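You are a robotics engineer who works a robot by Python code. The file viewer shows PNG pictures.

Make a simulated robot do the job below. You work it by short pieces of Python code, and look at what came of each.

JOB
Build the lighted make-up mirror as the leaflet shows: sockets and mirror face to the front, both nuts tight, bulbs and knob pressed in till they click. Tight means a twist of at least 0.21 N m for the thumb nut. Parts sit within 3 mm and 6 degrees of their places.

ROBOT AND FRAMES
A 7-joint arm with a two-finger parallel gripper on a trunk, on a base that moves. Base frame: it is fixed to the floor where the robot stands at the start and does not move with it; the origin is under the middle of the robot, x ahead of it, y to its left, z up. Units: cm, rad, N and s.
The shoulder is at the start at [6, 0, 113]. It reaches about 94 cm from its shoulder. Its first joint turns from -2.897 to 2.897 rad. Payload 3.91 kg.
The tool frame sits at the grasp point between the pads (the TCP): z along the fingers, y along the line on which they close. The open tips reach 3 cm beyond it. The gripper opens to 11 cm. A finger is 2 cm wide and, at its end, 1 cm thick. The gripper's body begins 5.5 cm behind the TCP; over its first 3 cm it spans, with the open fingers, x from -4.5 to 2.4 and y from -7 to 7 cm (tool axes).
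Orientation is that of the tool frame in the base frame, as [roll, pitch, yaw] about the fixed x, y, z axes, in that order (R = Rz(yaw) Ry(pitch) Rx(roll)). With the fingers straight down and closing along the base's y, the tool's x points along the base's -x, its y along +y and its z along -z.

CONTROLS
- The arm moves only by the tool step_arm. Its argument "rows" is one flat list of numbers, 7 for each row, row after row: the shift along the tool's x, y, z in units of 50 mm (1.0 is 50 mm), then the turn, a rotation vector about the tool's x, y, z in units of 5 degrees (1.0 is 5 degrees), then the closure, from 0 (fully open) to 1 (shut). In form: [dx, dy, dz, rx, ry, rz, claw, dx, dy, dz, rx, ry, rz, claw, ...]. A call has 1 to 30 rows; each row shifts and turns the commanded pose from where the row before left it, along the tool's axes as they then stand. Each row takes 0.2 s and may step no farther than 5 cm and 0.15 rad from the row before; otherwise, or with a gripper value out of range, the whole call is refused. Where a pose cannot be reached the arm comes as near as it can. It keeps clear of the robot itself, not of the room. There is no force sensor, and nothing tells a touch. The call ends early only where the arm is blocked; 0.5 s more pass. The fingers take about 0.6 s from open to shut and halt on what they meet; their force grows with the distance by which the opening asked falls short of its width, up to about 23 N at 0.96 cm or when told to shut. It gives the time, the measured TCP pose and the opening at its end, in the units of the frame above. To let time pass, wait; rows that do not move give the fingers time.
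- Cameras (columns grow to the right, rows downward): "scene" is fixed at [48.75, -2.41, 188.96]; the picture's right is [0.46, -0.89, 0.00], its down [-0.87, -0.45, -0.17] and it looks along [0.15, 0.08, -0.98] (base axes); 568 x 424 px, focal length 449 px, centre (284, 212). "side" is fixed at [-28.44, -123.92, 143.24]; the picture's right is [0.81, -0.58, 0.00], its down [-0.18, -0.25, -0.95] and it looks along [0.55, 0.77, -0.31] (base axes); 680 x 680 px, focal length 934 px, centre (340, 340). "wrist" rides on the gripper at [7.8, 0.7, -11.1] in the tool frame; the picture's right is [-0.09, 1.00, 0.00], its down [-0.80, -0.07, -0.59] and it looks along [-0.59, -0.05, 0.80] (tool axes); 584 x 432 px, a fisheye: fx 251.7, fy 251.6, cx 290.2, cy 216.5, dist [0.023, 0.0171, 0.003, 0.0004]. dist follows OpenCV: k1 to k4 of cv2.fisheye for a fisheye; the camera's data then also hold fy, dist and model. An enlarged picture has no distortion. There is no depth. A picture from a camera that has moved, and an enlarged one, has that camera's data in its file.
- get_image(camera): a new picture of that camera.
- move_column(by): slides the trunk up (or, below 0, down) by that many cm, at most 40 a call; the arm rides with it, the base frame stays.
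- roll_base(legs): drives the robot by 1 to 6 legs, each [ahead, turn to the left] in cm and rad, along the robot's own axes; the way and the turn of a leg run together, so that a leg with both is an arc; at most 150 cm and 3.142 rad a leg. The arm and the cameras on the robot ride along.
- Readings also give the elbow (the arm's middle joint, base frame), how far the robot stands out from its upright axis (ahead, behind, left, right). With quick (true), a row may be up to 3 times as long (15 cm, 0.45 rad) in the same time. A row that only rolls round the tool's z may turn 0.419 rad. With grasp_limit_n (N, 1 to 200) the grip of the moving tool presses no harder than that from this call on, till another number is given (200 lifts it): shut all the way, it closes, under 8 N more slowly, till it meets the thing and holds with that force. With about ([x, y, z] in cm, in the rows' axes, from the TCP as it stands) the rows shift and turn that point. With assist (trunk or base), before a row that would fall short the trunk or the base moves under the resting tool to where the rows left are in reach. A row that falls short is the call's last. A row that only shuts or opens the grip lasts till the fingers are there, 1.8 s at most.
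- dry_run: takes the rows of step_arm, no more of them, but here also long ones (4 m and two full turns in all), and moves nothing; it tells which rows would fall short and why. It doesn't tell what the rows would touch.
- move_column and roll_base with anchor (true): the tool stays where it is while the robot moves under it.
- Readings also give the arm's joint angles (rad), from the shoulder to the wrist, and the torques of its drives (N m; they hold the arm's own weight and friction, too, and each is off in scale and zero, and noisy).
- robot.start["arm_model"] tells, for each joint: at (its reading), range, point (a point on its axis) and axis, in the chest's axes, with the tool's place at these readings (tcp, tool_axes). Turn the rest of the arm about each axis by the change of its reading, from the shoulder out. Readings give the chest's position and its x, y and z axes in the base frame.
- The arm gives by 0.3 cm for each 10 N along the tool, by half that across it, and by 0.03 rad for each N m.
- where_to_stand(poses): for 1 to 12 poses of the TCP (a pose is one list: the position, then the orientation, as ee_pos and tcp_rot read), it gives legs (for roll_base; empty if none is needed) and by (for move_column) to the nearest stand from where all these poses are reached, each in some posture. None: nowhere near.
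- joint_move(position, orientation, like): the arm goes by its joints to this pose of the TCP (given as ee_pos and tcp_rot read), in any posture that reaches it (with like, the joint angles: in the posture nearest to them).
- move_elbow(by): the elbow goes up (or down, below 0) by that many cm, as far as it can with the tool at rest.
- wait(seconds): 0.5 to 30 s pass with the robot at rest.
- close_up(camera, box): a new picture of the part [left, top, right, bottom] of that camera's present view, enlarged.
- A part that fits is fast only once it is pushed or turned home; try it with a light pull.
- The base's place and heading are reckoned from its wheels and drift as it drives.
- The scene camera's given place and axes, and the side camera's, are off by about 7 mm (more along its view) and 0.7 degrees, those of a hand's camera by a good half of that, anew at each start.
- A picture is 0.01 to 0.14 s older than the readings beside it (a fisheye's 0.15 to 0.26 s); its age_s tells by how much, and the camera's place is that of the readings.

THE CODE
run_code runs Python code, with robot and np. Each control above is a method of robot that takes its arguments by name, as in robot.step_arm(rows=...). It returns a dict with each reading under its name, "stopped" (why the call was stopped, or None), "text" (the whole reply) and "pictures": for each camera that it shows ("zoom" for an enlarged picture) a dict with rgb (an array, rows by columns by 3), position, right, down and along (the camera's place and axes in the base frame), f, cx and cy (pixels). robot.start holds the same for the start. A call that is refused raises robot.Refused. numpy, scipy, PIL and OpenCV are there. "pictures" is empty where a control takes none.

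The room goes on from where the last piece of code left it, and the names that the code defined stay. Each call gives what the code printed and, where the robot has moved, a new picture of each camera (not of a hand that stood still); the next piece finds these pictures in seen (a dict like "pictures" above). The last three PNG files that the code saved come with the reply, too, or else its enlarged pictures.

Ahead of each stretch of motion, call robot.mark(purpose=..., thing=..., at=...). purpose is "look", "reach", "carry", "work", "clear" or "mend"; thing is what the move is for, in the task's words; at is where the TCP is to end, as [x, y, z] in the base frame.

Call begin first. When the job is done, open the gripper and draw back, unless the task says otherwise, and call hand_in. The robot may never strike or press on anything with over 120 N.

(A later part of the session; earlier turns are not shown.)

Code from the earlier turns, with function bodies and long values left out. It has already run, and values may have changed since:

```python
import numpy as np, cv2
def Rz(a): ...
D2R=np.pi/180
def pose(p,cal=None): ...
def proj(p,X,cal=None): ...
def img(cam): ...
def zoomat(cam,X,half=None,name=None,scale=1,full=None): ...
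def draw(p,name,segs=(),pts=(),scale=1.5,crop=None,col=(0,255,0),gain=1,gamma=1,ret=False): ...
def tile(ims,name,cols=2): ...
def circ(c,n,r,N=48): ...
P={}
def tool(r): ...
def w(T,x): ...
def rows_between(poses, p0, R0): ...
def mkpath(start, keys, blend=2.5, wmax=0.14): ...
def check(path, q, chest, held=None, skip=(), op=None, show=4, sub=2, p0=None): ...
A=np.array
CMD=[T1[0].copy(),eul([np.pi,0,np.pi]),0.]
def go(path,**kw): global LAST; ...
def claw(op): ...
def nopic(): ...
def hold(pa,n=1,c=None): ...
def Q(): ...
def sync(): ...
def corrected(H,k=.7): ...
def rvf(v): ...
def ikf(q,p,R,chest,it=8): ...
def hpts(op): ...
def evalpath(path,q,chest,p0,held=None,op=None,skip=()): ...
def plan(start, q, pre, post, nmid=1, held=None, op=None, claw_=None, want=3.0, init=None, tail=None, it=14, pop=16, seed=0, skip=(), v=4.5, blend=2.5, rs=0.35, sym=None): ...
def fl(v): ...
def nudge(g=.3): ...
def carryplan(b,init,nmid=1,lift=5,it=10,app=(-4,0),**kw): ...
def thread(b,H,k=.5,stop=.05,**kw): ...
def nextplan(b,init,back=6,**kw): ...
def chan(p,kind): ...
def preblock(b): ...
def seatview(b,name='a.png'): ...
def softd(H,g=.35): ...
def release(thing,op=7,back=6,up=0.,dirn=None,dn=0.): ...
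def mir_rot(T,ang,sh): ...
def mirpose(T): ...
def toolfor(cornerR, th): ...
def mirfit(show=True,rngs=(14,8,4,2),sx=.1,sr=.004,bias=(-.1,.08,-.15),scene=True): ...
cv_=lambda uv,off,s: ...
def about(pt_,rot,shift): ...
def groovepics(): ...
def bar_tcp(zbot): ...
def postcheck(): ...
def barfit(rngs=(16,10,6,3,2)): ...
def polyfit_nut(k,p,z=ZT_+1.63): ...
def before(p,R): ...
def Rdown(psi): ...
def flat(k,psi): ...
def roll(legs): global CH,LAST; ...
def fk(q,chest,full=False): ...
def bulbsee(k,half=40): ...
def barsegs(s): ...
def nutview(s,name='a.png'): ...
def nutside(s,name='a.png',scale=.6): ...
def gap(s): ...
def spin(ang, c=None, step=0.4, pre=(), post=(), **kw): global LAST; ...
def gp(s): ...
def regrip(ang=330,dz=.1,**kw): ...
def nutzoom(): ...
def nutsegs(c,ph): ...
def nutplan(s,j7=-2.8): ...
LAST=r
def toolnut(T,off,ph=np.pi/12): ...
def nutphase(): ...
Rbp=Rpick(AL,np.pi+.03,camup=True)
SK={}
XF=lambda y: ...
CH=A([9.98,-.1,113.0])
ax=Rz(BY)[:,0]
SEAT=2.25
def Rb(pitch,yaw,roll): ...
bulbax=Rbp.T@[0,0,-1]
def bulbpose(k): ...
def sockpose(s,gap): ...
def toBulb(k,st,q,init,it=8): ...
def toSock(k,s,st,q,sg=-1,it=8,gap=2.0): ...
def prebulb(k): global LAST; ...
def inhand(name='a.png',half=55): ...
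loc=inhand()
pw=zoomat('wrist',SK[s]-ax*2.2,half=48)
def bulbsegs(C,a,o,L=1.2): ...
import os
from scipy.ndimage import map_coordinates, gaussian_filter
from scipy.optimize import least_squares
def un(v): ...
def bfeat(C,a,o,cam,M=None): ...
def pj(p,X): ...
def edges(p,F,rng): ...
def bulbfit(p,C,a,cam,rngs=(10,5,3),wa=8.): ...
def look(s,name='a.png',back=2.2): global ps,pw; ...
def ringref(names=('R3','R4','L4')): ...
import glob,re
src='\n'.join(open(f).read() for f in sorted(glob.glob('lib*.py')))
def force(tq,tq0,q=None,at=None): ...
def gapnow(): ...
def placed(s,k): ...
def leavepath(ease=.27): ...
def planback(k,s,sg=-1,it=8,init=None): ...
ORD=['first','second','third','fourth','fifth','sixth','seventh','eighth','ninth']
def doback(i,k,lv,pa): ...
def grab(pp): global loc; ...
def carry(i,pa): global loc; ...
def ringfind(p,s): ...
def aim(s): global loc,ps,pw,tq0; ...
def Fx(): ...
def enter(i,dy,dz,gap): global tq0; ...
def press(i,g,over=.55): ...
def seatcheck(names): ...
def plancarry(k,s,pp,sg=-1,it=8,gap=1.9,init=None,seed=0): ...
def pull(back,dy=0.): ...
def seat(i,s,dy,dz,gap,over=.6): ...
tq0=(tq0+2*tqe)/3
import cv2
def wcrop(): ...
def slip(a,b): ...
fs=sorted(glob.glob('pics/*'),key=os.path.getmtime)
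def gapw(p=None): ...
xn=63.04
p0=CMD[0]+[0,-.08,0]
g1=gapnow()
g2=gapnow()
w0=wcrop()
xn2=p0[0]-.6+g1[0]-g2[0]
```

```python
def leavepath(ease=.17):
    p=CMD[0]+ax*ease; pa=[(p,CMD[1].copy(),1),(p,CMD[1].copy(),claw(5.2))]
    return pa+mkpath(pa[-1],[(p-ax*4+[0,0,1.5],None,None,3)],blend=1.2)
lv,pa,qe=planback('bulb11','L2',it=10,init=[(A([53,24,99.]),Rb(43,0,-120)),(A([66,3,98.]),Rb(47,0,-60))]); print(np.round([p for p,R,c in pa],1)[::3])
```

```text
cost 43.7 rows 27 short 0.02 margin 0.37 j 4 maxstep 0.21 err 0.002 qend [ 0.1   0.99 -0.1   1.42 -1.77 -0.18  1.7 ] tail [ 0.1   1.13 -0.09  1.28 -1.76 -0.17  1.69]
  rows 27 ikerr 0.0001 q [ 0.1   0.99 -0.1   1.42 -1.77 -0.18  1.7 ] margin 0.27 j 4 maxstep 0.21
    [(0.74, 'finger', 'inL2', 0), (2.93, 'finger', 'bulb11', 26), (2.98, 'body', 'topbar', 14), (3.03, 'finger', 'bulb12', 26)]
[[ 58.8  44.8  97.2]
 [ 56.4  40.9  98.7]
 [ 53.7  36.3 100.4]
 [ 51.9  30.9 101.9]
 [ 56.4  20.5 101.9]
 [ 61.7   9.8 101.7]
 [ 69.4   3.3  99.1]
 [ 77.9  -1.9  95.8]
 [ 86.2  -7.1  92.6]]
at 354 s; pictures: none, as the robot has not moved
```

```python
pp=doback(4,'bulb11',lv,pa); print(pp, bulbpose('bulb11'))
def seatcheck(names):
    ims=[]
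    for s in names:
        c=SK[s]-ax*SEAT; p=zoomat('side',SK[s]-ax*2,half=20); ims.append(draw(p,None,segs=[circ(c,c-pose(p)[0],1.905)],scale=.55,ret=True))
    tile(ims,'b.png',cols=min(3,len(ims)))
seatcheck(['L1','L2','R2'])
pc_,qe=plancarry('bulb11','R3',pp,init=[(A([75,-3,100.]),Rb(48,0,-55)),(A([57,11,104.]),Rb(43,0,-135))]); print(np.round([p for p,R,c in pc_],1)[::3])
```

```text
t 356.0 pos [58.65 45.03 97.49] err [-0.39 -0.12  0.4 ] rot [-0.4  5.7  3.7] op 5.24 q [-0.86  0.8   0.21  1.74 -1.6   0.84 -0.84] 
t 362.0 pos [88.72 -8.56 91.64] err [ 0.16 -0.05  0.  ] rot [1.8 7.2 6.3] op 5.05 q [ 0.06  1.   -0.16  1.4  -1.78 -0.22  1.74] 
bulb11 n 72 r 1.905 by size [ 0.021 -0.351  0.043] reading err [ 0.161 -0.049  0.004]
[90.919 -8.813 85.675] [91.059 -8.511 85.636]
  cost 81.5 rows 29 short 1.39 margin 0.24 j 4 maxstep 0.19 err 0.0016 qend [-0.6   0.39  0.01  2.35 -2.19  0.58 -0.43] tail [-0.59  0.4  -0.    2.32 -2.2   0.57 -0.44]
  rows 29 ikerr 0.0001 q [-0.6   0.39  0.01  2.35 -2.19  0.58 -0.43] margin 0.14 j 4 maxstep 0.2
    [(-0.93, 'held', 'bulbs', 0), (0.5, 'finger', 'bulb12', 0), (0.61, 'held', 'colR', 28), (0.94, 'held', 'table', 0), (1.05, 'finger', 'bulbs', 0), (2.17, 'held', 'bulb12', 0)]
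[[ 90.9  -8.8  86.2]
 [ 89.4  -8.3  91.4]
 [ 83.4  -6.1  96.7]
 [ 77.3  -3.9 102.1]
 [ 71.3  -1.  106.5]
 [ 66.2   5.8 105.7]
 [ 61.1  12.7 104.5]
 [ 56.2  19.5 103.4]
 [ 57.2  20.3 102.9]
 [ 60.2  20.1 102.8]]
at 362 s; pictures: scene, wrist, side, a.png, b.png
```

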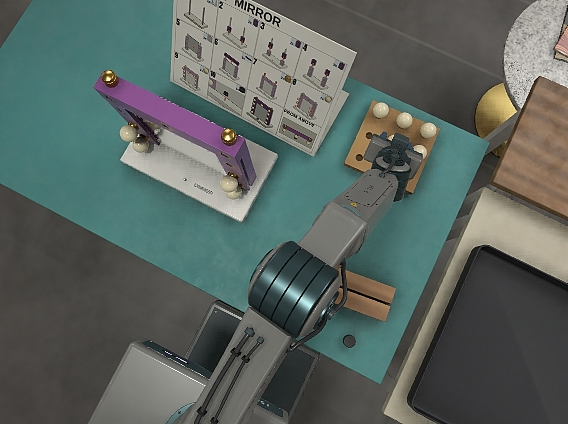

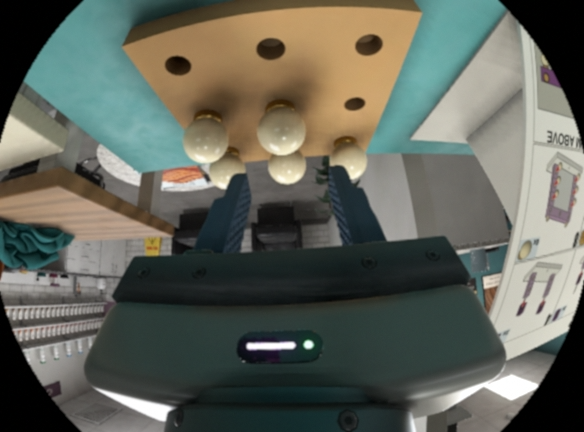

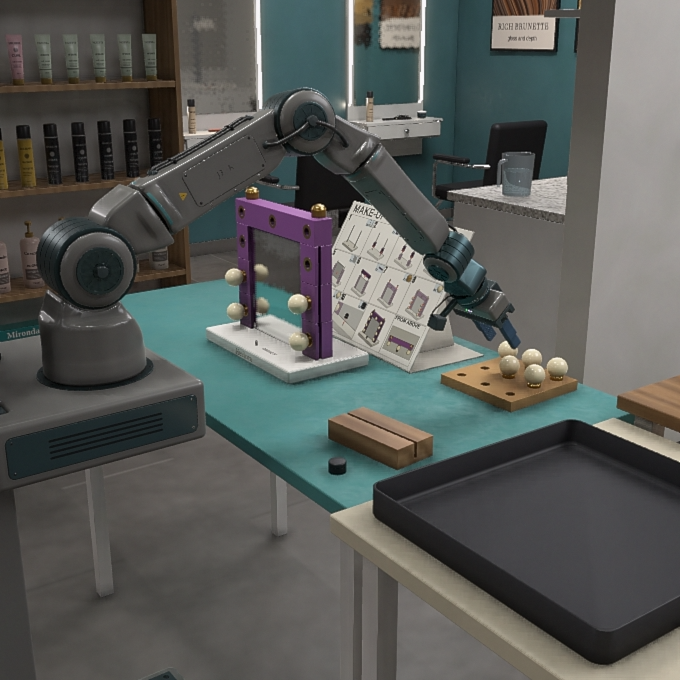

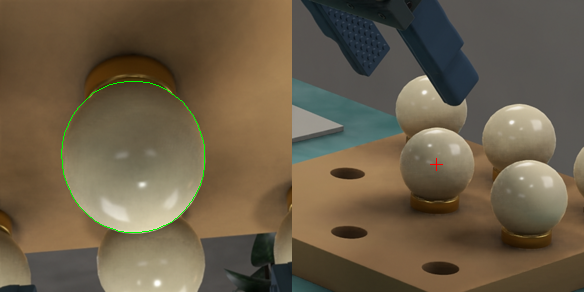

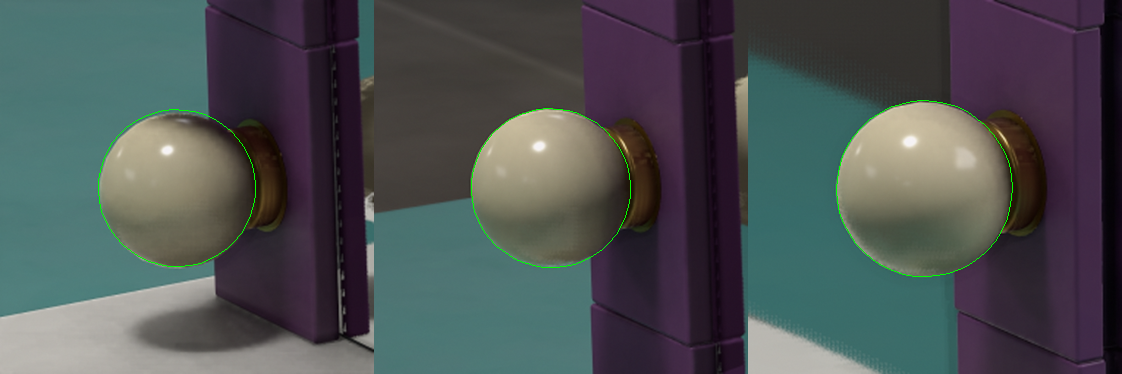

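```python
pp0=pp.copy(); pp=pp+[0,.08,0]; pc_=[(p+A([0,.08,0])*max(0,1-j/6),R,c) for j,(p,R,c) in enumerate(pc_)]
grab(pp); carry(4,pc_); am=aim('R3')
```

```text
t 363.8 pos [91.02 -8.71 85.63] err [ 0.1   0.02 -0.04] rot [ 4.3 -0.7  4.2] op 3.63 q [ 0.08  1.16 -0.13  1.25 -1.72 -0.2   1.68] 
inhand n 72 r 1.891 loc [-0.086  0.001  1.976] raw [-0.031  0.006  1.882]
t 370.0 pos [ 60.52  19.91 103.01] err [-0.12 -0.16  0.12] rot [ 2.3 -2.3  2.9] op 3.63 q [-0.65  0.39 -0.06  2.35 -2.22  0.56 -0.4 ] 
inhand n 72 r 1.895 loc [-0.055  0.005  1.966] raw [-0.012  0.009  1.893]
ring wrist [-0.   -0.11  0.27] 1.379 63 side [-0.001 -0.102  0.043] 1.409 72
wrist dC [ 0.098  0.01  -0.198] axis [-0.     0.007  0.017] [('sph', -0.1), ('sph', -1.2), ('col', 0.1), ('stem', 2.9), ('stem', -0.1)]
side dC [-0.01  0.   -0.06] [('sph', -1.1), ('sph', -0.3), ('stem', 2.8), ('stem', -2.2), ('col', 0.6)]
dy 0.07 dz 0.00 (by reading -0.10) gap 1.90 (wrist 2.01)
at 370 s; pictures: scene, wrist, side, a.png
```

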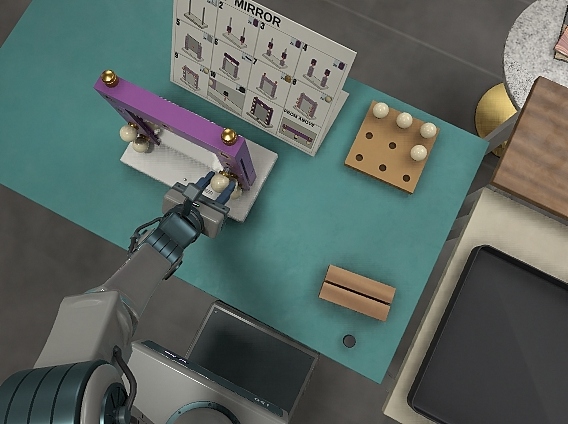

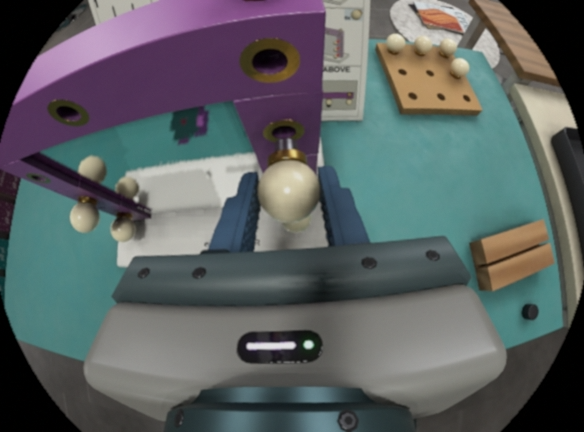

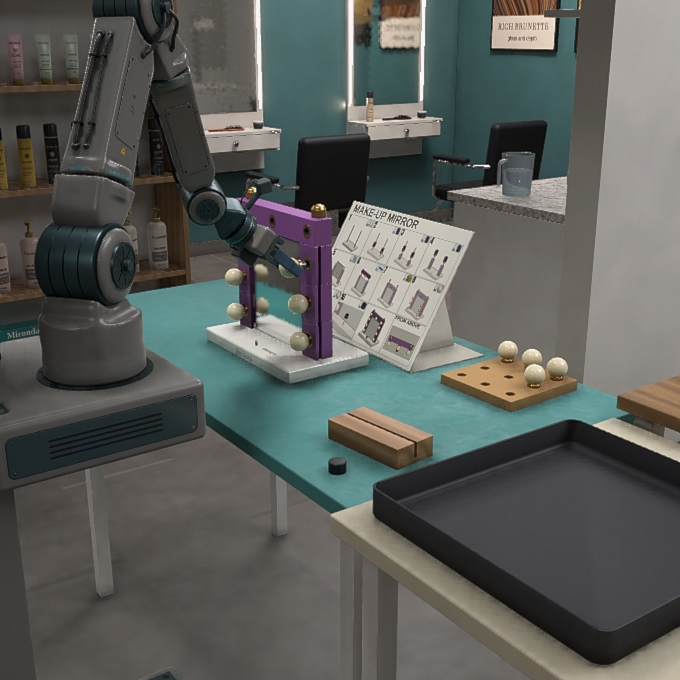

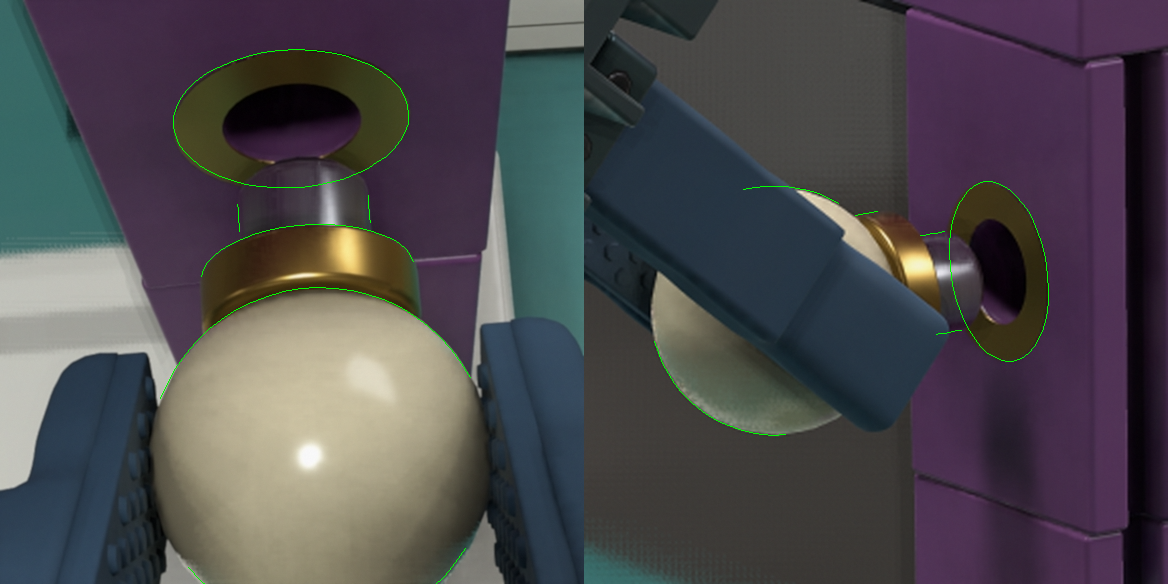

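```python
def seat(i,s,dy,dz,gap,over=.55,refs=None):
    global tq0
    p0=CMD[0]+[0,dy,dz]; robot.mark(purpose='carry',thing=ORD[i]+' bulb',at=fl(p0+ax*gap))
    go(hold(mkpath(CMD,[(p0+ax*max(gap-1.35,.1),None,1,.6),(p0+ax*(gap-.6),None,1,.4)],blend=.2),2)); F=Fx(); g1=gapnow(); print('  entered: gap',g1,'F',F)
    assert F[0]<4.5 and g1[0]<.95
    tq0=(tq0+A(LAST['joint torques']))/2; x1=CMD[0][0]; r1=LAST['ee_pos'][0]
    if refs: print(ringref(refs))
    robot.mark(purpose='work',thing=ORD[i]+' bulb',at=fl(CMD[0]+ax*g1[0]))
    go(hold(mkpath(CMD,[(CMD[0]+ax*(g1[0]+over),None,1,.35)],blend=.2),1)); F=Fx(); g2=gapnow(); w0=wcrop()
    if refs: print(ringref(refs))
    xn=x1+g1[0]-g2[0]; print('  pressed: gap',g2,'F',F,'overtravel',round(CMD[0][0]-xn,2),'by reading',round(CMD[0][0]-x1-(LAST['ee_pos'][0]-r1),2))
    if F[0]>6.5 and abs(g2[0])<.1:
        F,g=pull(CMD[0][0]-(xn-.17),{'L':.04,'M':.02,'R':.0}[s[0]]); print('  slip px',slip(w0,wcrop()))
    look(s)
seat(4,'R3',.04,.01,1.98,refs=('R4',))
```

```text
t 371.2 pos [ 62.    20.08 102.97] err [-0.02 -0.03  0.07] rot [ 2.3 -2.4  1.9] op 3.63 q [-0.64  0.41 -0.07  2.31 -2.22  0.54 -0.42] 
  entered: gap (0.51, 0.264, -0.08) F [0.1 1.2 0.8]
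{'R4': (array([-0.  , -0.  ,  0.02]), np.float64(1.4), 72)}
t 372.3 pos [ 62.45  19.93 103.02] err [-0.63 -0.17  0.12] rot [1.7 3.7 5.2] op 3.63 q [-0.62  0.41 -0.07  2.29 -2.23  0.52 -0.43] 
{'R4': (array([-0.  , -0.  ,  0.02]), np.float64(1.4), 72)}
  pressed: gap (0.01, 0.292, -0.04) F [10.4  2.   1.1] overtravel 0.56 by reading 0.61
t 373.1 pos [ 62.45  19.92 103.01] err [ 0.1  -0.18  0.11] rot [ 1.6 -3.3  6.2] op 3.63 q [-0.62  0.41 -0.07  2.3  -2.24  0.53 -0.42] 
  pulled: gap (0.02, 0.294, -0.04) F [-4.4  0.2  2.3]
  slip px [-0.1  -0.19]
in hand: dC [-0.093 -0.015  0.206] axis [ 0.093  0.008 -0.089] [('sph', -0.1), ('sph', -0.0), ('col', 0.4), ('stem', -0.2), ('stem', -1.4)]
at 373 s; pictures: scene, wrist, side, a.png
```

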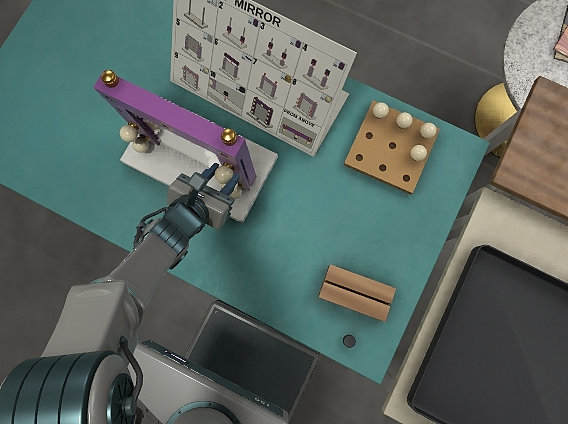

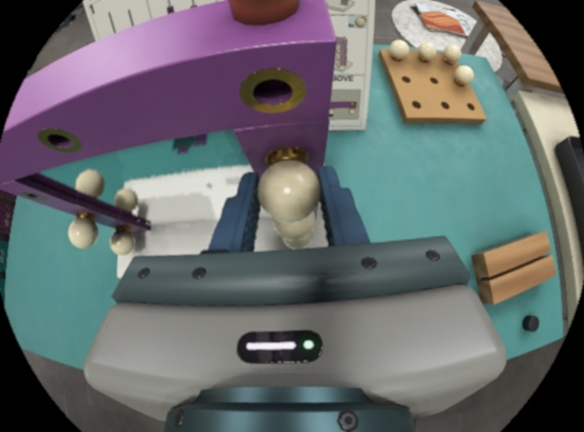

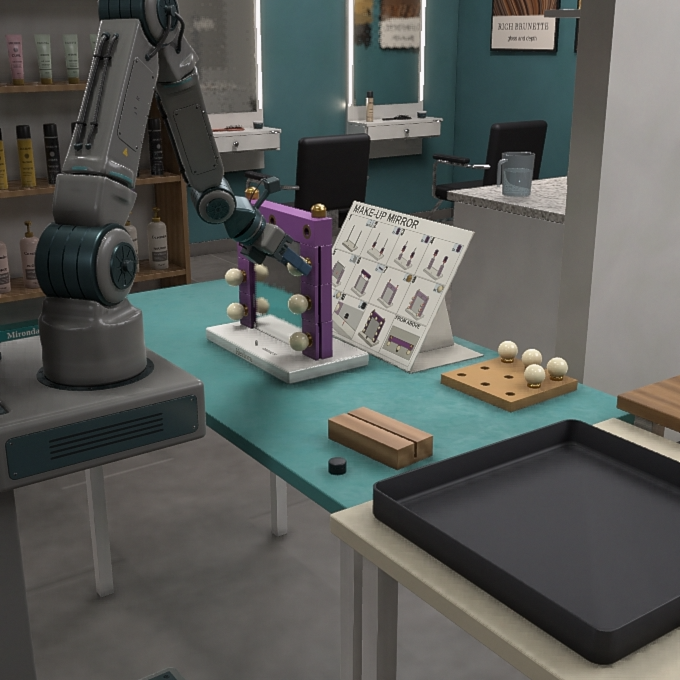

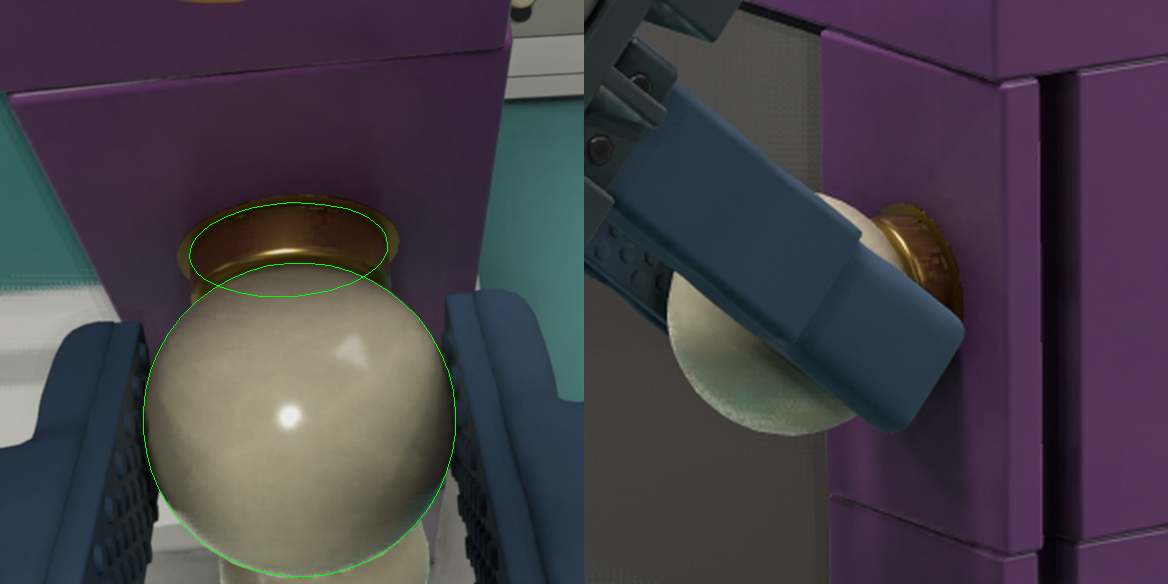

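```python
placed('R3','bulb11')
lv,pa,qe=planback('bulb12','R3',it=9,init=[(A([58,11,104.]),Rb(43,0,-130)),(A([72,-5,100.]),Rb(47,0,-55))]); print(np.round([p for p,R,c in pa],1)[::3])
```

```text
cost 42.6 rows 27 short 0.0 margin 0.25 j 4 maxstep 0.16 err 0.0016 qend [ 0.07  1.04 -0.32  1.35 -1.67 -0.37  1.67] tail [ 0.08  1.19 -0.31  1.21 -1.66 -0.36  1.69]
  rows 27 ikerr 0.0001 q [ 0.07  1.04 -0.32  1.35 -1.67 -0.37  1.67] margin 0.15 j 4 maxstep 0.16
    [(0.91, 'finger', 'inR3', 0), (2.93, 'finger', 'bulb12', 26), (3.56, 'finger', 'topbar', 5), (4.33, 'finger', 'colR', 2)]
[[ 58.5  19.9 104.7]
 [ 58.5  17.3 108.3]
 [ 58.5  14.2 112.5]
 [ 59.2  10.8 114.7]
 [ 62.8   6.4 109.2]
 [ 66.5   2.  103.2]
 [ 70.9  -2.6  97.8]
 [ 78.7  -7.9  95. ]
 [ 86.6 -13.2  92.4]]
at 373 s; pictures: none, as the robot has not moved
```

```python
for ini in ([(A([57,10,104.5]),Rb(43,0,-130)),(A([70,-4,100.]),Rb(47,0,-55))],[(A([58,8,104.]),Rb(48,0,-120)),(A([72,-6,99.]),Rb(50,0,-55))],[(A([57,11,104.]),Rb(50,0,-120)),(A([68,-3,100.]),Rb(55,0,-60))]):
    lv,pa_,qe=planback('bulb12','R3',it=0,init=ini)
```

```text
cost 109.4 rows 25 short 1.03 margin 0.0 j 5 maxstep 0.17 err 0.0026 qend [ 0.34  1.02  0.14  1.35 -2.42 -0.14  2.12] tail [ 0.32  1.17  0.13  1.21 -2.42 -0.14  2.13]
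  rows 25 ikerr 0.0001 q [ 0.34  1.02  0.14  1.35 -2.42 -0.14  2.12] margin 0.0 j 5 maxstep 0.17
    [(0.62, 'finger', 'inR3', 1), (2.93, 'finger', 'bulb12', 24), (4.57, 'finger', 'colR', 4), (4.64, 'finger', 'topbar', 4)]
  cost 118.1 rows 25 short 1.59 margin 0.07 j 5 maxstep 0.18 err 0.0018 qend [ 0.31  1.02  0.09  1.35 -2.28 -0.16  2.01] tail [ 0.3   1.16  0.09  1.21 -2.28 -0.16  2.02]
  rows 25 ikerr 0.0 q [ 0.31  1.02  0.09  1.35 -2.28 -0.16  2.01] margin 0.07 j 4 maxstep 0.18
    [(0.37, 'finger', 'inR3', 2), (2.93, 'finger', 'bulb12', 24), (3.99, 'finger', 'colR', 4), (4.18, 'finger', 'topbar', 4)]
  cost 94.0 rows 25 short 1.13 margin 0.19 j 4 maxstep 0.17 err 0.0013 qend [ 0.27  1.02  0.03  1.35 -2.11 -0.19  1.89] tail [ 0.26  1.16  0.02  1.21 -2.11 -0.19  1.89]
  rows 25 ikerr 0.0 q [ 0.27  1.02  0.03  1.35 -2.11 -0.19  1.89] margin 0.09 j 4 maxstep 0.16
    [(0.51, 'finger', 'inR3', 2), (2.93, 'finger', 'bulb12', 24), (4.39, 'finger', 'colR', 4), (4.56, 'finger', 'topbar', 5)]
at 373 s; pictures: none, as the robot has not moved
```

```python
ps_=list(re.finditer(r'^def plan\(.*?(?=^\S)',src+'\nx',flags=re.M|re.S))[-1].group(0)
SIG=.45; exec(ps_.replace('sg=np.ones(n)','sg=np.ones(n)*SIG').replace('.5*L+','1.0*L+'))
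lv,pa,qe=planback('bulb12','R3',it=10,init=[(A([56,13,106.]),Rb(50,0,-120)),(A([68,-3,101.]),Rb(55,0,-60))]); print(np.round([p for p,R,c in pa],1)[::3])
```

```text
cost 46.4 rows 26 short 0.0 margin 0.28 j 4 maxstep 0.14 err 0.0019 qend [ 0.45  1.05  0.33  1.35 -0.24  0.11 -0.17] tail [ 0.42  1.19  0.32  1.21 -0.25  0.11 -0.18]
  rows 26 ikerr 0.0 q [ 0.45  1.05  0.33  1.35 -0.24  0.11 -0.17] margin 0.18 j 4 maxstep 0.14
    [(0.72, 'finger', 'inR3', 1), (2.93, 'finger', 'bulb12', 25), (3.94, 'body', 'topbar', 11), (3.98, 'finger', 'topbar', 6)]
[[ 58.5  20.  104.5]
 [ 58.1  18.5 105.8]
 [ 57.6  16.7 107.4]
 [ 58.4  13.5 108. ]
 [ 63.1   6.5 106.1]
 [ 68.4  -0.2 103.7]
 [ 75.3  -5.2  99.6]
 [ 82.3 -10.2  95.5]
 [ 88.3 -14.3  91.9]]
at 373 s; pictures: none, as the robot has not moved
```

```python
d=robot.dry_run(rows=rows_between([lv[-1]]+pa,CMD[0],CMD[1])); print(d['text'][:300]); assert 'every row' in d['text']
pp=doback(5,'bulb12',lv,pa); print(pp, bulbpose('bulb12')); seatcheck(['R2','R3'])
pc_,qe=plancarry('bulb12','L3',pp,it=10,init=[(A([67,0,103.]),Rb(52,0,-60)),(A([53,27,105.]),Rb(46,0,-125))]); print(np.round([p for p,R,c in pc_],1)[::3])
```

```text
every row is in reach
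t 374.8 pos [ 58.68  20.17 104.45] err [0.16 0.04 0.05] rot [ 1.  -1.3  7.4] op 5.22 q [-0.68  0.32 -0.05  2.39 -2.15  0.56 -0.46] 
t 380.4 pos [ 88.83 -14.7   91.75] err [0.07 0.   0.11] rot [1.2 0.2 6.6] op 5.09 q [ 0.46  1.04  0.33  1.35 -0.25  0.12 -0.17] 
bulb12 n 72 r 1.893 by size [ 0.129 -0.075 -0.031] reading err [0.072 0.    0.115]
[ 91.314 -14.776  85.49 ] [ 91.258 -14.7    85.635]
  cost 91.9 rows 29 short 1.44 margin 0.45 j 4 maxstep 0.14 err 0.0019 qend [-0.93  0.71  0.08  1.7  -1.42  0.76 -1.02] tail [-0.92  0.72  0.08  1.68 -1.42  0.75 -1.04]
  rows 29 ikerr 0.0 q [-0.93  0.71  0.08  1.7  -1.42  0.76 -1.02] margin 0.35 j 4 maxstep 0.14
    [(-0.98, 'held', 'bulbs', 0), (0.57, 'held', 'colL', 28), (0.76, 'held', 'table', 0), (0.87, 'finger', 'bulbs', 0), (2.4, 'held', 'mirror', 28), (2.57, 'held', 'postL', 28)]
[[ 91.3 -14.8  86. ]
 [ 89.  -13.   91.3]
 [ 79.9  -6.3  96.8]
 [ 70.7   0.5 102.2]
 [ 63.1   8.8 106.7]
 [ 56.7  18.3 110.5]
 [ 52.2  27.4 112.7]
 [ 54.6  34.9 108.6]
 [ 57.2  42.5 104.3]
 [ 60.3  45.1 102.8]]
at 380 s; pictures: scene, wrist, side, a.png, b.png
```

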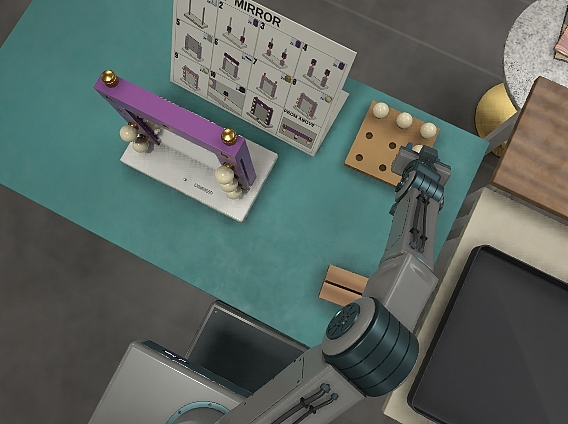

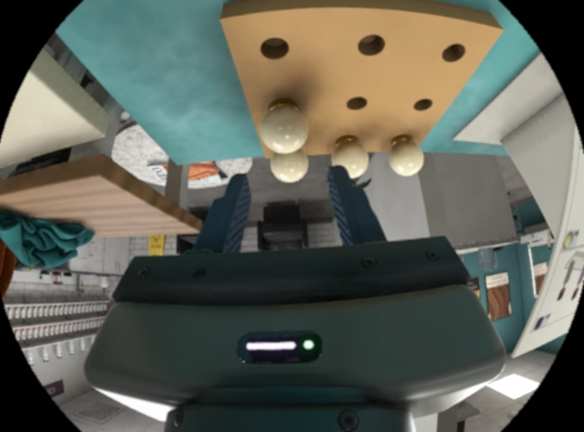

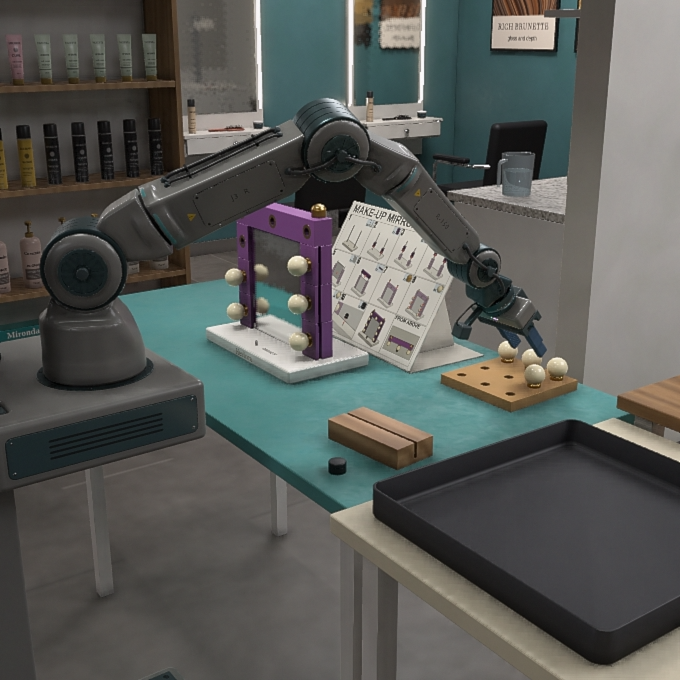

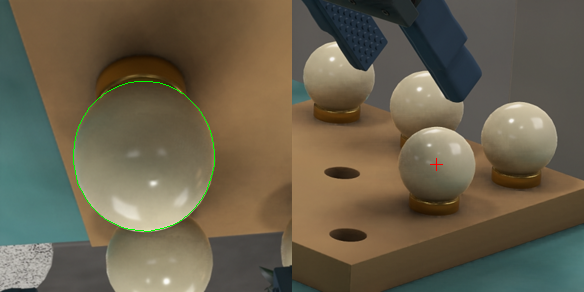

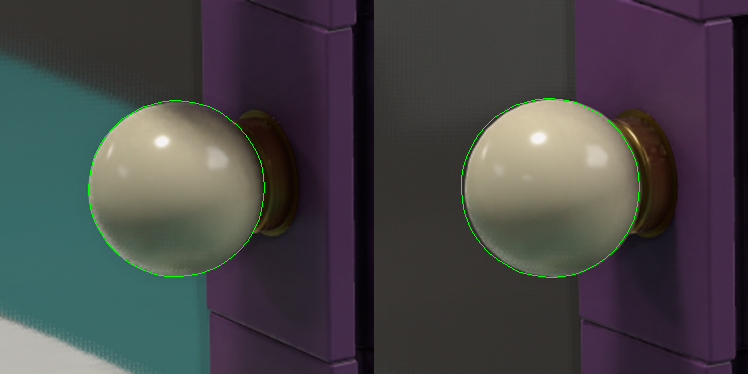

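```python
def shiftpp(d):
    global pp,pc_
    d=A(d); pp=pp+d; pc_=[(p+d*max(0,1-j/6),R,c) for j,(p,R,c) in enumerate(pc_)]
shiftpp([-.08,0,.1]); grab(pp); carry(5,pc_); am=aim('L3')
```

```text
t 382.8 pos [ 91.48 -14.76  85.7 ] err [0.25 0.02 0.11] rot [-2.7 -1.   5.3] op 3.62 q [ 0.42  1.22  0.33  1.17 -0.26  0.12 -0.19] 
inhand n 72 r 1.92 loc [ 0.074 -0.002  1.805] raw [ 0.014 -0.008  1.908]
t 388.9 pos [ 60.77  45.05 102.77] err [-0.05  0.01  0.11] rot [2.4 6.7 2.9] op 3.62 q [-0.92  0.7   0.09  1.71 -1.43  0.76 -1.02] 
inhand n 72 r 1.921 loc [0.093 0.006 1.808] raw [0.029 0.001 1.917]
ring wrist [0.    0.134 0.663] 1.304 62 side [0.001 0.115 0.022] 1.37 68
wrist dC [ 0.086  0.018 -0.183] axis [-0.    -0.005  0.007] [('sph', 0.0), ('sph', 1.6), ('col', -0.0), ('stem', -0.2), ('stem', 0.3)]
side dC [-0.13   0.082  0.016] [('sph', -1.2), ('sph', -0.1), ('stem', 3.4), ('stem', -1.1), ('col', 0.4)]
dy 0.18 dz -0.02 (by reading -0.03) gap 1.84 (wrist 2.29)
at 389 s; pictures: scene, wrist, side, a.png
```

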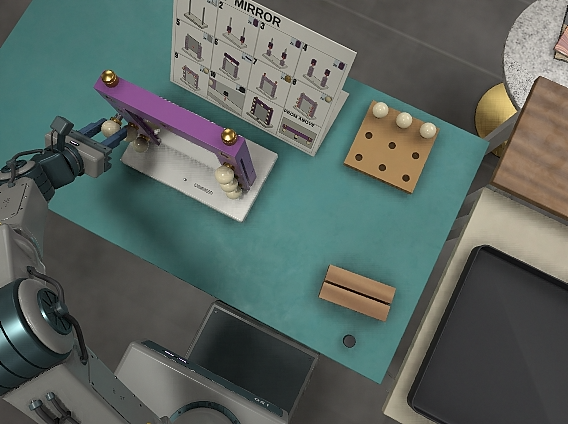

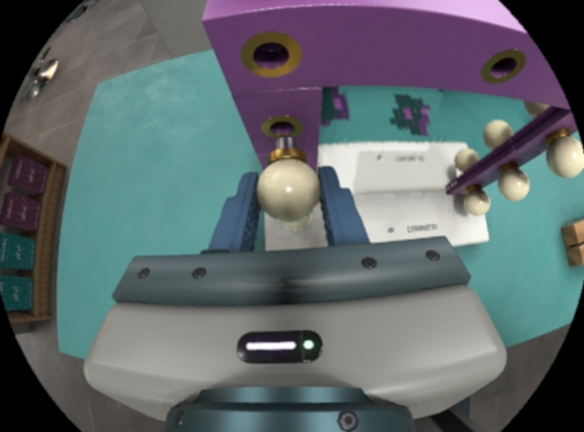

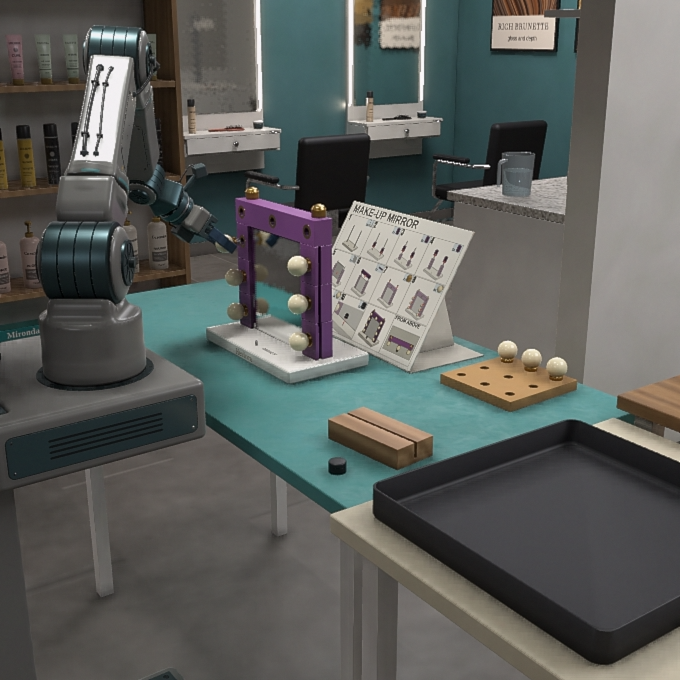

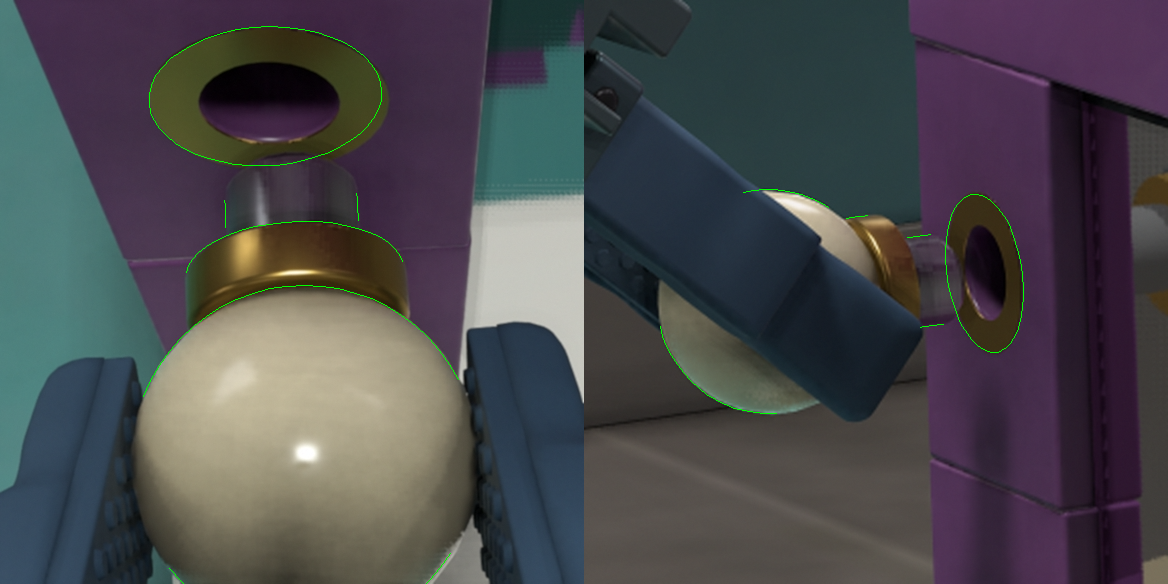

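```python
p1=zoomat('wrist',SK['L3']+[0,0,-.3],half=62); p2=zoomat('side',SK['L3']+[1,0,-.3],half=26)
def ringyaw(pics,s,rs=(1.39,)):
    post=P['postL' if s[0]=='L' else 'postR']; out=[]
    for p in pics:
        x=np.zeros(4); c0=ringfind(p,s)['c'] if p is pics[0] else SK[s]
        t=np.radians(np.linspace(-125,125,50))
        def cur(x,r): n=Rz(x[2])@ax; return c0+[0,x[0],x[1]]+r*(1+x[3])*(np.outer(np.cos(t),[0,0,1.])+np.outer(np.sin(t),np.cross([0,0,1.],n)))
        for rng in (9,5,3):
            E=edges(p,[('o',cur(x,1.38)),('i',cur(x,.815))],rng)
            f=lambda x:np.concatenate([((proj(p,cur(x,r))-e[0])*e[1]).sum(1)*e[2] for r,e in zip((1.38,.815),E)])
            s_=least_squares(f,x,loss='soft_l1',f_scale=.6); x=s_.x
        print('dc',(c0+[0,x[0],x[1]]-SK[s]).round(2),'yaw deg',round(x[2]/D2R,1),'scale',round(x[3],3),'rms',round(np.sqrt(np.mean(f(x)**2)),2)); out.append([cur(x,1.38),cur(x,.815)])
    return out
o=ringyaw([p1,p2],'L3')
p3=zoomat('wrist',SK['L4'],half=50); ringyaw([p3],'L4')
tile([draw(p1,None,segs=o[0],ret=True,scale=1,gamma=.7),draw(p2,None,segs=o[1],ret=True,scale=.86,gamma=.7)],'a.png')
```

```text
dc [0.   0.11 0.61] yaw deg -2.4 scale -0.029 rms 0.6
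dc [0.   0.11 0.01] yaw deg -2.9 scale 0.027 rms 0.9
dc [-0.   -0.02  0.36] yaw deg -0.4 scale -0.023 rms 0.61
at 389 s; pictures: a.png
```

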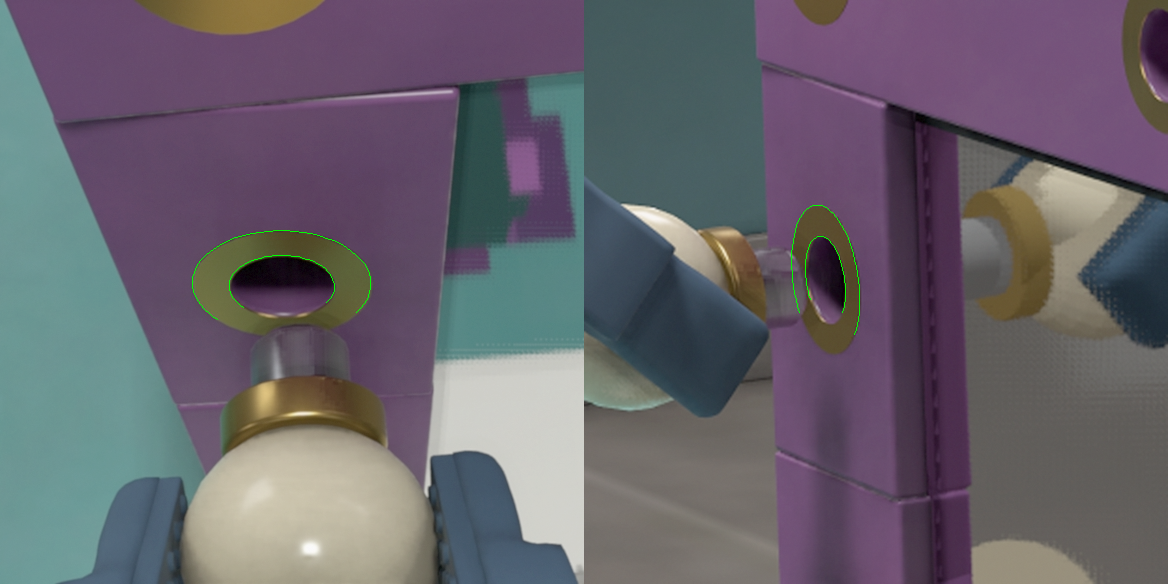

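```python
def seat(i,s,dy,dz,gap,over=.55,refs=None,yaw=0.):
    global tq0,ax
    ax0=ax.copy(); Ry_=Rz(yaw*D2R); tip=CMD[0]+CMD[1]@(loc+bulbax*3.3); R1=Ry_@CMD[1]
    p0=tip+[0,dy,dz]+Ry_@(CMD[0]-tip); ax=Ry_@ax
    try:
        robot.mark(purpose='carry',thing=ORD[i]+' bulb',at=fl(p0+ax*gap))
        go(hold(mkpath(CMD,[(p0+ax*max(gap-1.45,.1),R1,1,.45),(p0+ax*(gap-.6),None,1,.4)],blend=.2),2)); F=Fx(); g1=gapnow(); print('  entered: gap',g1,'F',F)
        assert F[0]<4.5 and g1[0]<.95
        tq0=(tq0+A(LAST['joint torques']))/2; x1=CMD[0][0]; r1=LAST['ee_pos'][0]
        if refs: print(ringref(refs))
        robot.mark(purpose='work',thing=ORD[i]+' bulb',at=fl(CMD[0]+ax*g1[0]))
        go(hold(mkpath(CMD,[(CMD[0]+ax*(g1[0]+over),None,1,.35)],blend=.2),1)); F=Fx(); g2=gapnow(); w0=wcrop()
        if refs: print(ringref(refs))
        xn=x1+g1[0]-g2[0]; print('  pressed: gap',g2,'F',F,'overtravel',round(CMD[0][0]-xn,2),'by reading',round(CMD[0][0]-x1-(LAST['ee_pos'][0]-r1),2))
        if F[0]>6.5 and abs(g2[0])<.1:
            F,g=pull(CMD[0][0]-(xn-.17),{'L':.04,'M':.02,'R':.0}[s[0]]); print('  slip px',slip(w0,wcrop()))
    finally: ax=ax0
    look(s)
seat(5,'L3',.17,.0,2.1,over=.6,yaw=-2.2)
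```

```text
t 390.2 pos [ 62.21  45.23 102.78] err [-0.11 -0.1   0.12] rot [ 7.4 -1.7  7.5] op 3.62 q [-0.91  0.74  0.09  1.65 -1.4   0.78 -1.04] 
  entered: gap (0.6, 0.262, 0.08) F [ 0.5 -0.1  0.2]
t 391.3 pos [ 62.76  45.38 102.76] err [-0.76  0.1   0.1 ] rot [5.6 2.4 3.1] op 3.62 q [-0.9   0.74  0.09  1.63 -1.38  0.78 -1.06] 
  pressed: gap (0.01, 0.304, 0.0) F [11.6  3.6  0.1] overtravel 0.61 by reading 0.65
t 392.2 pos [ 62.76  45.38 102.75] err [0.02 0.03 0.09] rot [ 5.4 -3.6  3.2] op 3.62 q [-0.91  0.74  0.09  1.64 -1.39  0.78 -1.05] 
  pulled: gap (0.01, 0.307, 0.0) F [-1.2 -0.2  0.4]
  slip px [ 0.07 -0.26]
in hand: dC [-0.05  -0.004  0.103] axis [ 0.095  0.016 -0.092] [('sph', 0.1), ('sph', 0.3), ('col', 0.2), ('stem', -0.5), ('stem', 3.0)]
at 392 s; pictures: scene, wrist, side, a.png
```

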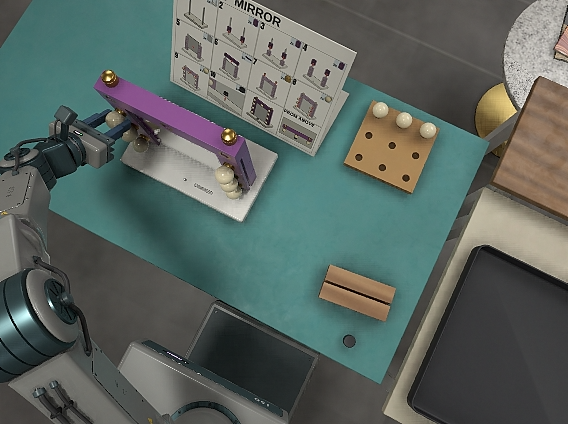

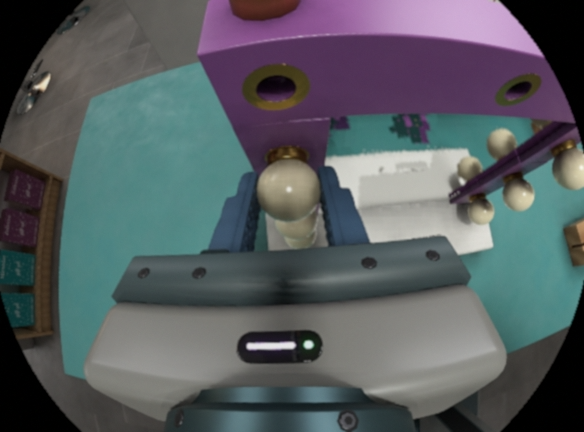

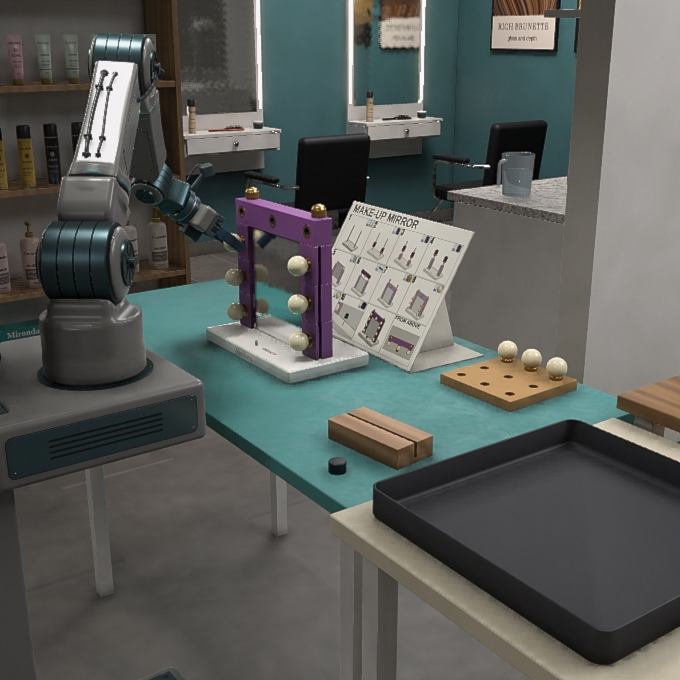

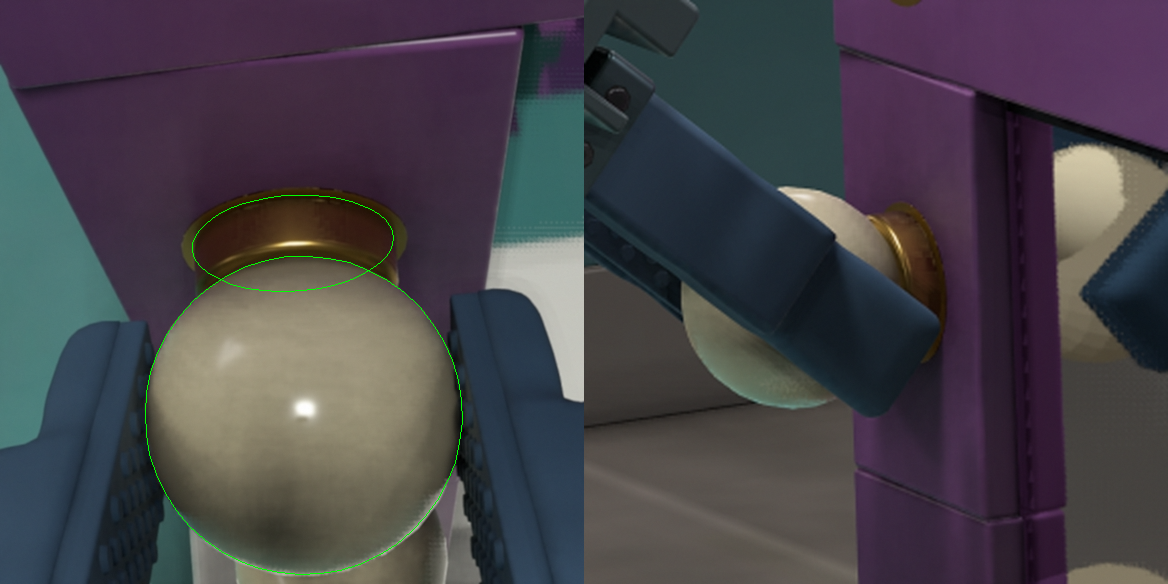

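```python
placed('L3','bulb12')
lv,pa,qe=planback('bulb20','L3',it=10,init=[(A([53,27,107.]),Rb(46,0,-125)),(A([67,3,104.]),Rb(52,0,-60))]); print(np.round([p for p,R,c in pa],1)[::3])
_=check(mkpath(pa[-1],[(bulbpose('bulb20')+[0,0,3.5],None,None,2),(bulbpose('bulb20'),None,None,2)],blend=1),qe,CH,p0=pa[-1][:2],show=7)
```

```text
cost 52.4 rows 26 short 0.01 margin 0.49 j 4 maxstep 0.1 err 0.0019 qend [ 0.05  1.12  0.01  1.13  0.2   0.2  -0.25] tail [ 0.05  1.27 -0.    0.95  0.2   0.23 -0.25]
  rows 26 ikerr 0.0001 q [ 0.05  1.12  0.01  1.13  0.2   0.2  -0.25] margin 0.39 j 4 maxstep 0.1
    [(0.74, 'finger', 'inL3', 0), (1.22, 'body', 'leaflet', 23), (2.83, 'body', 'leafback', 23), (2.93, 'finger', 'bulb20', 25)]
[[ 58.5  44.8 104.4]
 [ 54.   38.  107.3]
 [ 48.7  30.1 110.7]
 [ 51.2  21.8 111.2]
 [ 60.7  13.2 108.9]
 [ 69.8   6.6 105.8]
 [ 78.3   3.6 100.9]
 [ 86.7   0.6  96.1]
 [ 93.9  -1.9  92. ]]
  rows 5 ikerr 0.0001 q [ 0.04  1.31 -0.01  0.91  0.2   0.24 -0.24] margin 0.75 j 2 maxstep 0.09
    [(0.21, 'finger', 'bulb21', 4), (0.6, 'finger', 'bulb20', 3), (0.74, 'finger', 'bulbs', 4), (2.38, 'body', 'leaflet', 0), (2.75, 'finger', 'table', 4), (2.96, 'body', 'leafback', 2), (4.97, 'body', 'bulb20', 4)]
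at 392 s; pictures: none, as the robot has not moved
```

```python
lv,pa,qe=planback('bulb22','L3',it=10,init=[(A([52,28,108.]),Rb(46,0,-125)),(A([67,2,104.]),Rb(52,0,-60))]); print(np.round([p for p,R,c in pa],1)[::3])
_=check(mkpath(pa[-1],[(bulbpose('bulb22')+[0,0,3.5],None,None,2),(bulbpose('bulb22'),None,None,2)],blend=1),qe,CH,p0=pa[-1][:2],show=7)
d=robot.dry_run(rows=rows_between([lv[-1]]+pa+[(bulbpose('bulb22'),Rbp,.5)],CMD[0],CMD[1])); print(d['text'][:300]); nopic()
```

```text
cost 54.4 rows 27 short 0.0 margin 0.43 j 4 maxstep 0.13 err 0.002 qend [ 0.34  1.19  0.23  1.    0.03  0.3  -0.37] tail [ 0.31  1.36  0.22  0.79  0.02  0.34 -0.37]
  rows 27 ikerr 0.0001 q [ 0.34  1.19  0.23  1.    0.03  0.3  -0.37] margin 0.33 j 4 maxstep 0.13
    [(0.77, 'finger', 'inL3', 0), (2.93, 'finger', 'bulb22', 26), (2.97, 'finger', 'bulb21', 26), (3.33, 'finger', 'inR3', 10)]
[[ 58.5  44.8 104.3]
 [ 54.   38.4 105.4]
 [ 49.5  30.6 106.7]
 [ 54.8  20.4 107.6]
 [ 62.1   9.7 108.4]
 [ 69.5   1.2 107.1]
 [ 77.3  -3.6 102.4]
 [ 85.1  -8.4  97.6]
 [ 92.8 -13.2  93. ]]
  rows 5 ikerr 0.0001 q [ 0.3   1.39  0.22  0.73  0.02  0.35 -0.38] margin 0.67 j 2 maxstep 0.11
    [(0.28, 'finger', 'bulb21', 4), (0.6, 'finger', 'bulb22', 3), (0.74, 'finger', 'bulbs', 4), (2.75, 'finger', 'table', 4), (4.95, 'body', 'bulb21', 4), (4.97, 'body', 'bulb22', 4), (5.69, 'cam', 'bulbs', 4)]
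every row is in reach
at 392 s; pictures: scene, wrist, side, z.png
```

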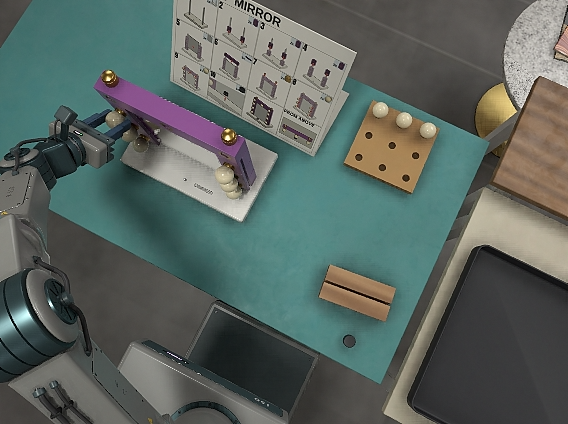

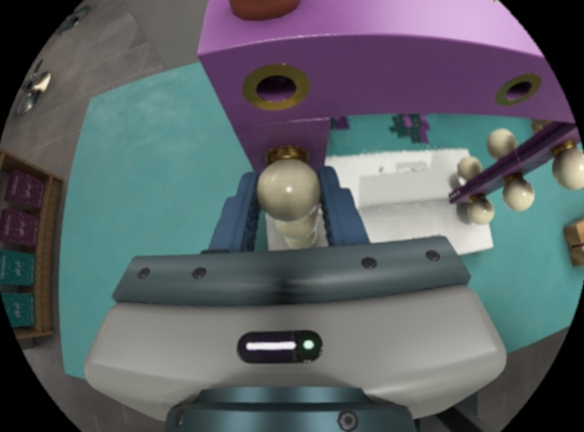

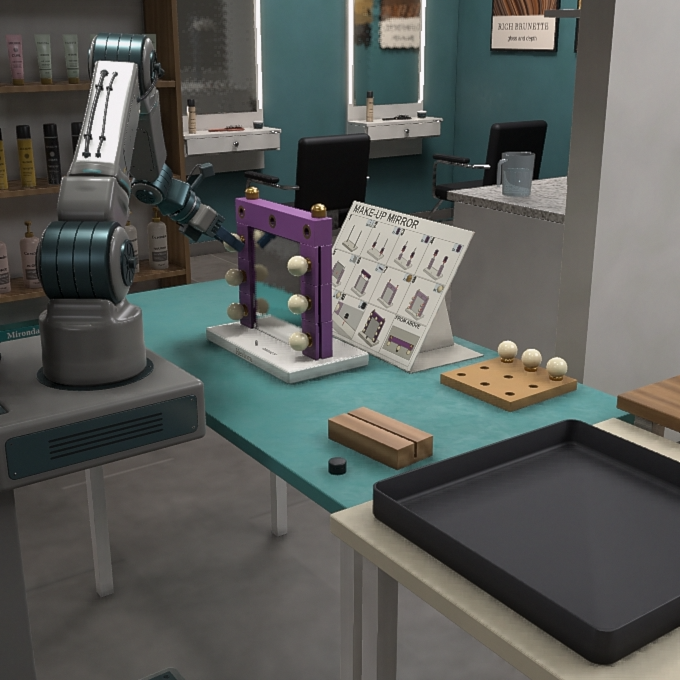

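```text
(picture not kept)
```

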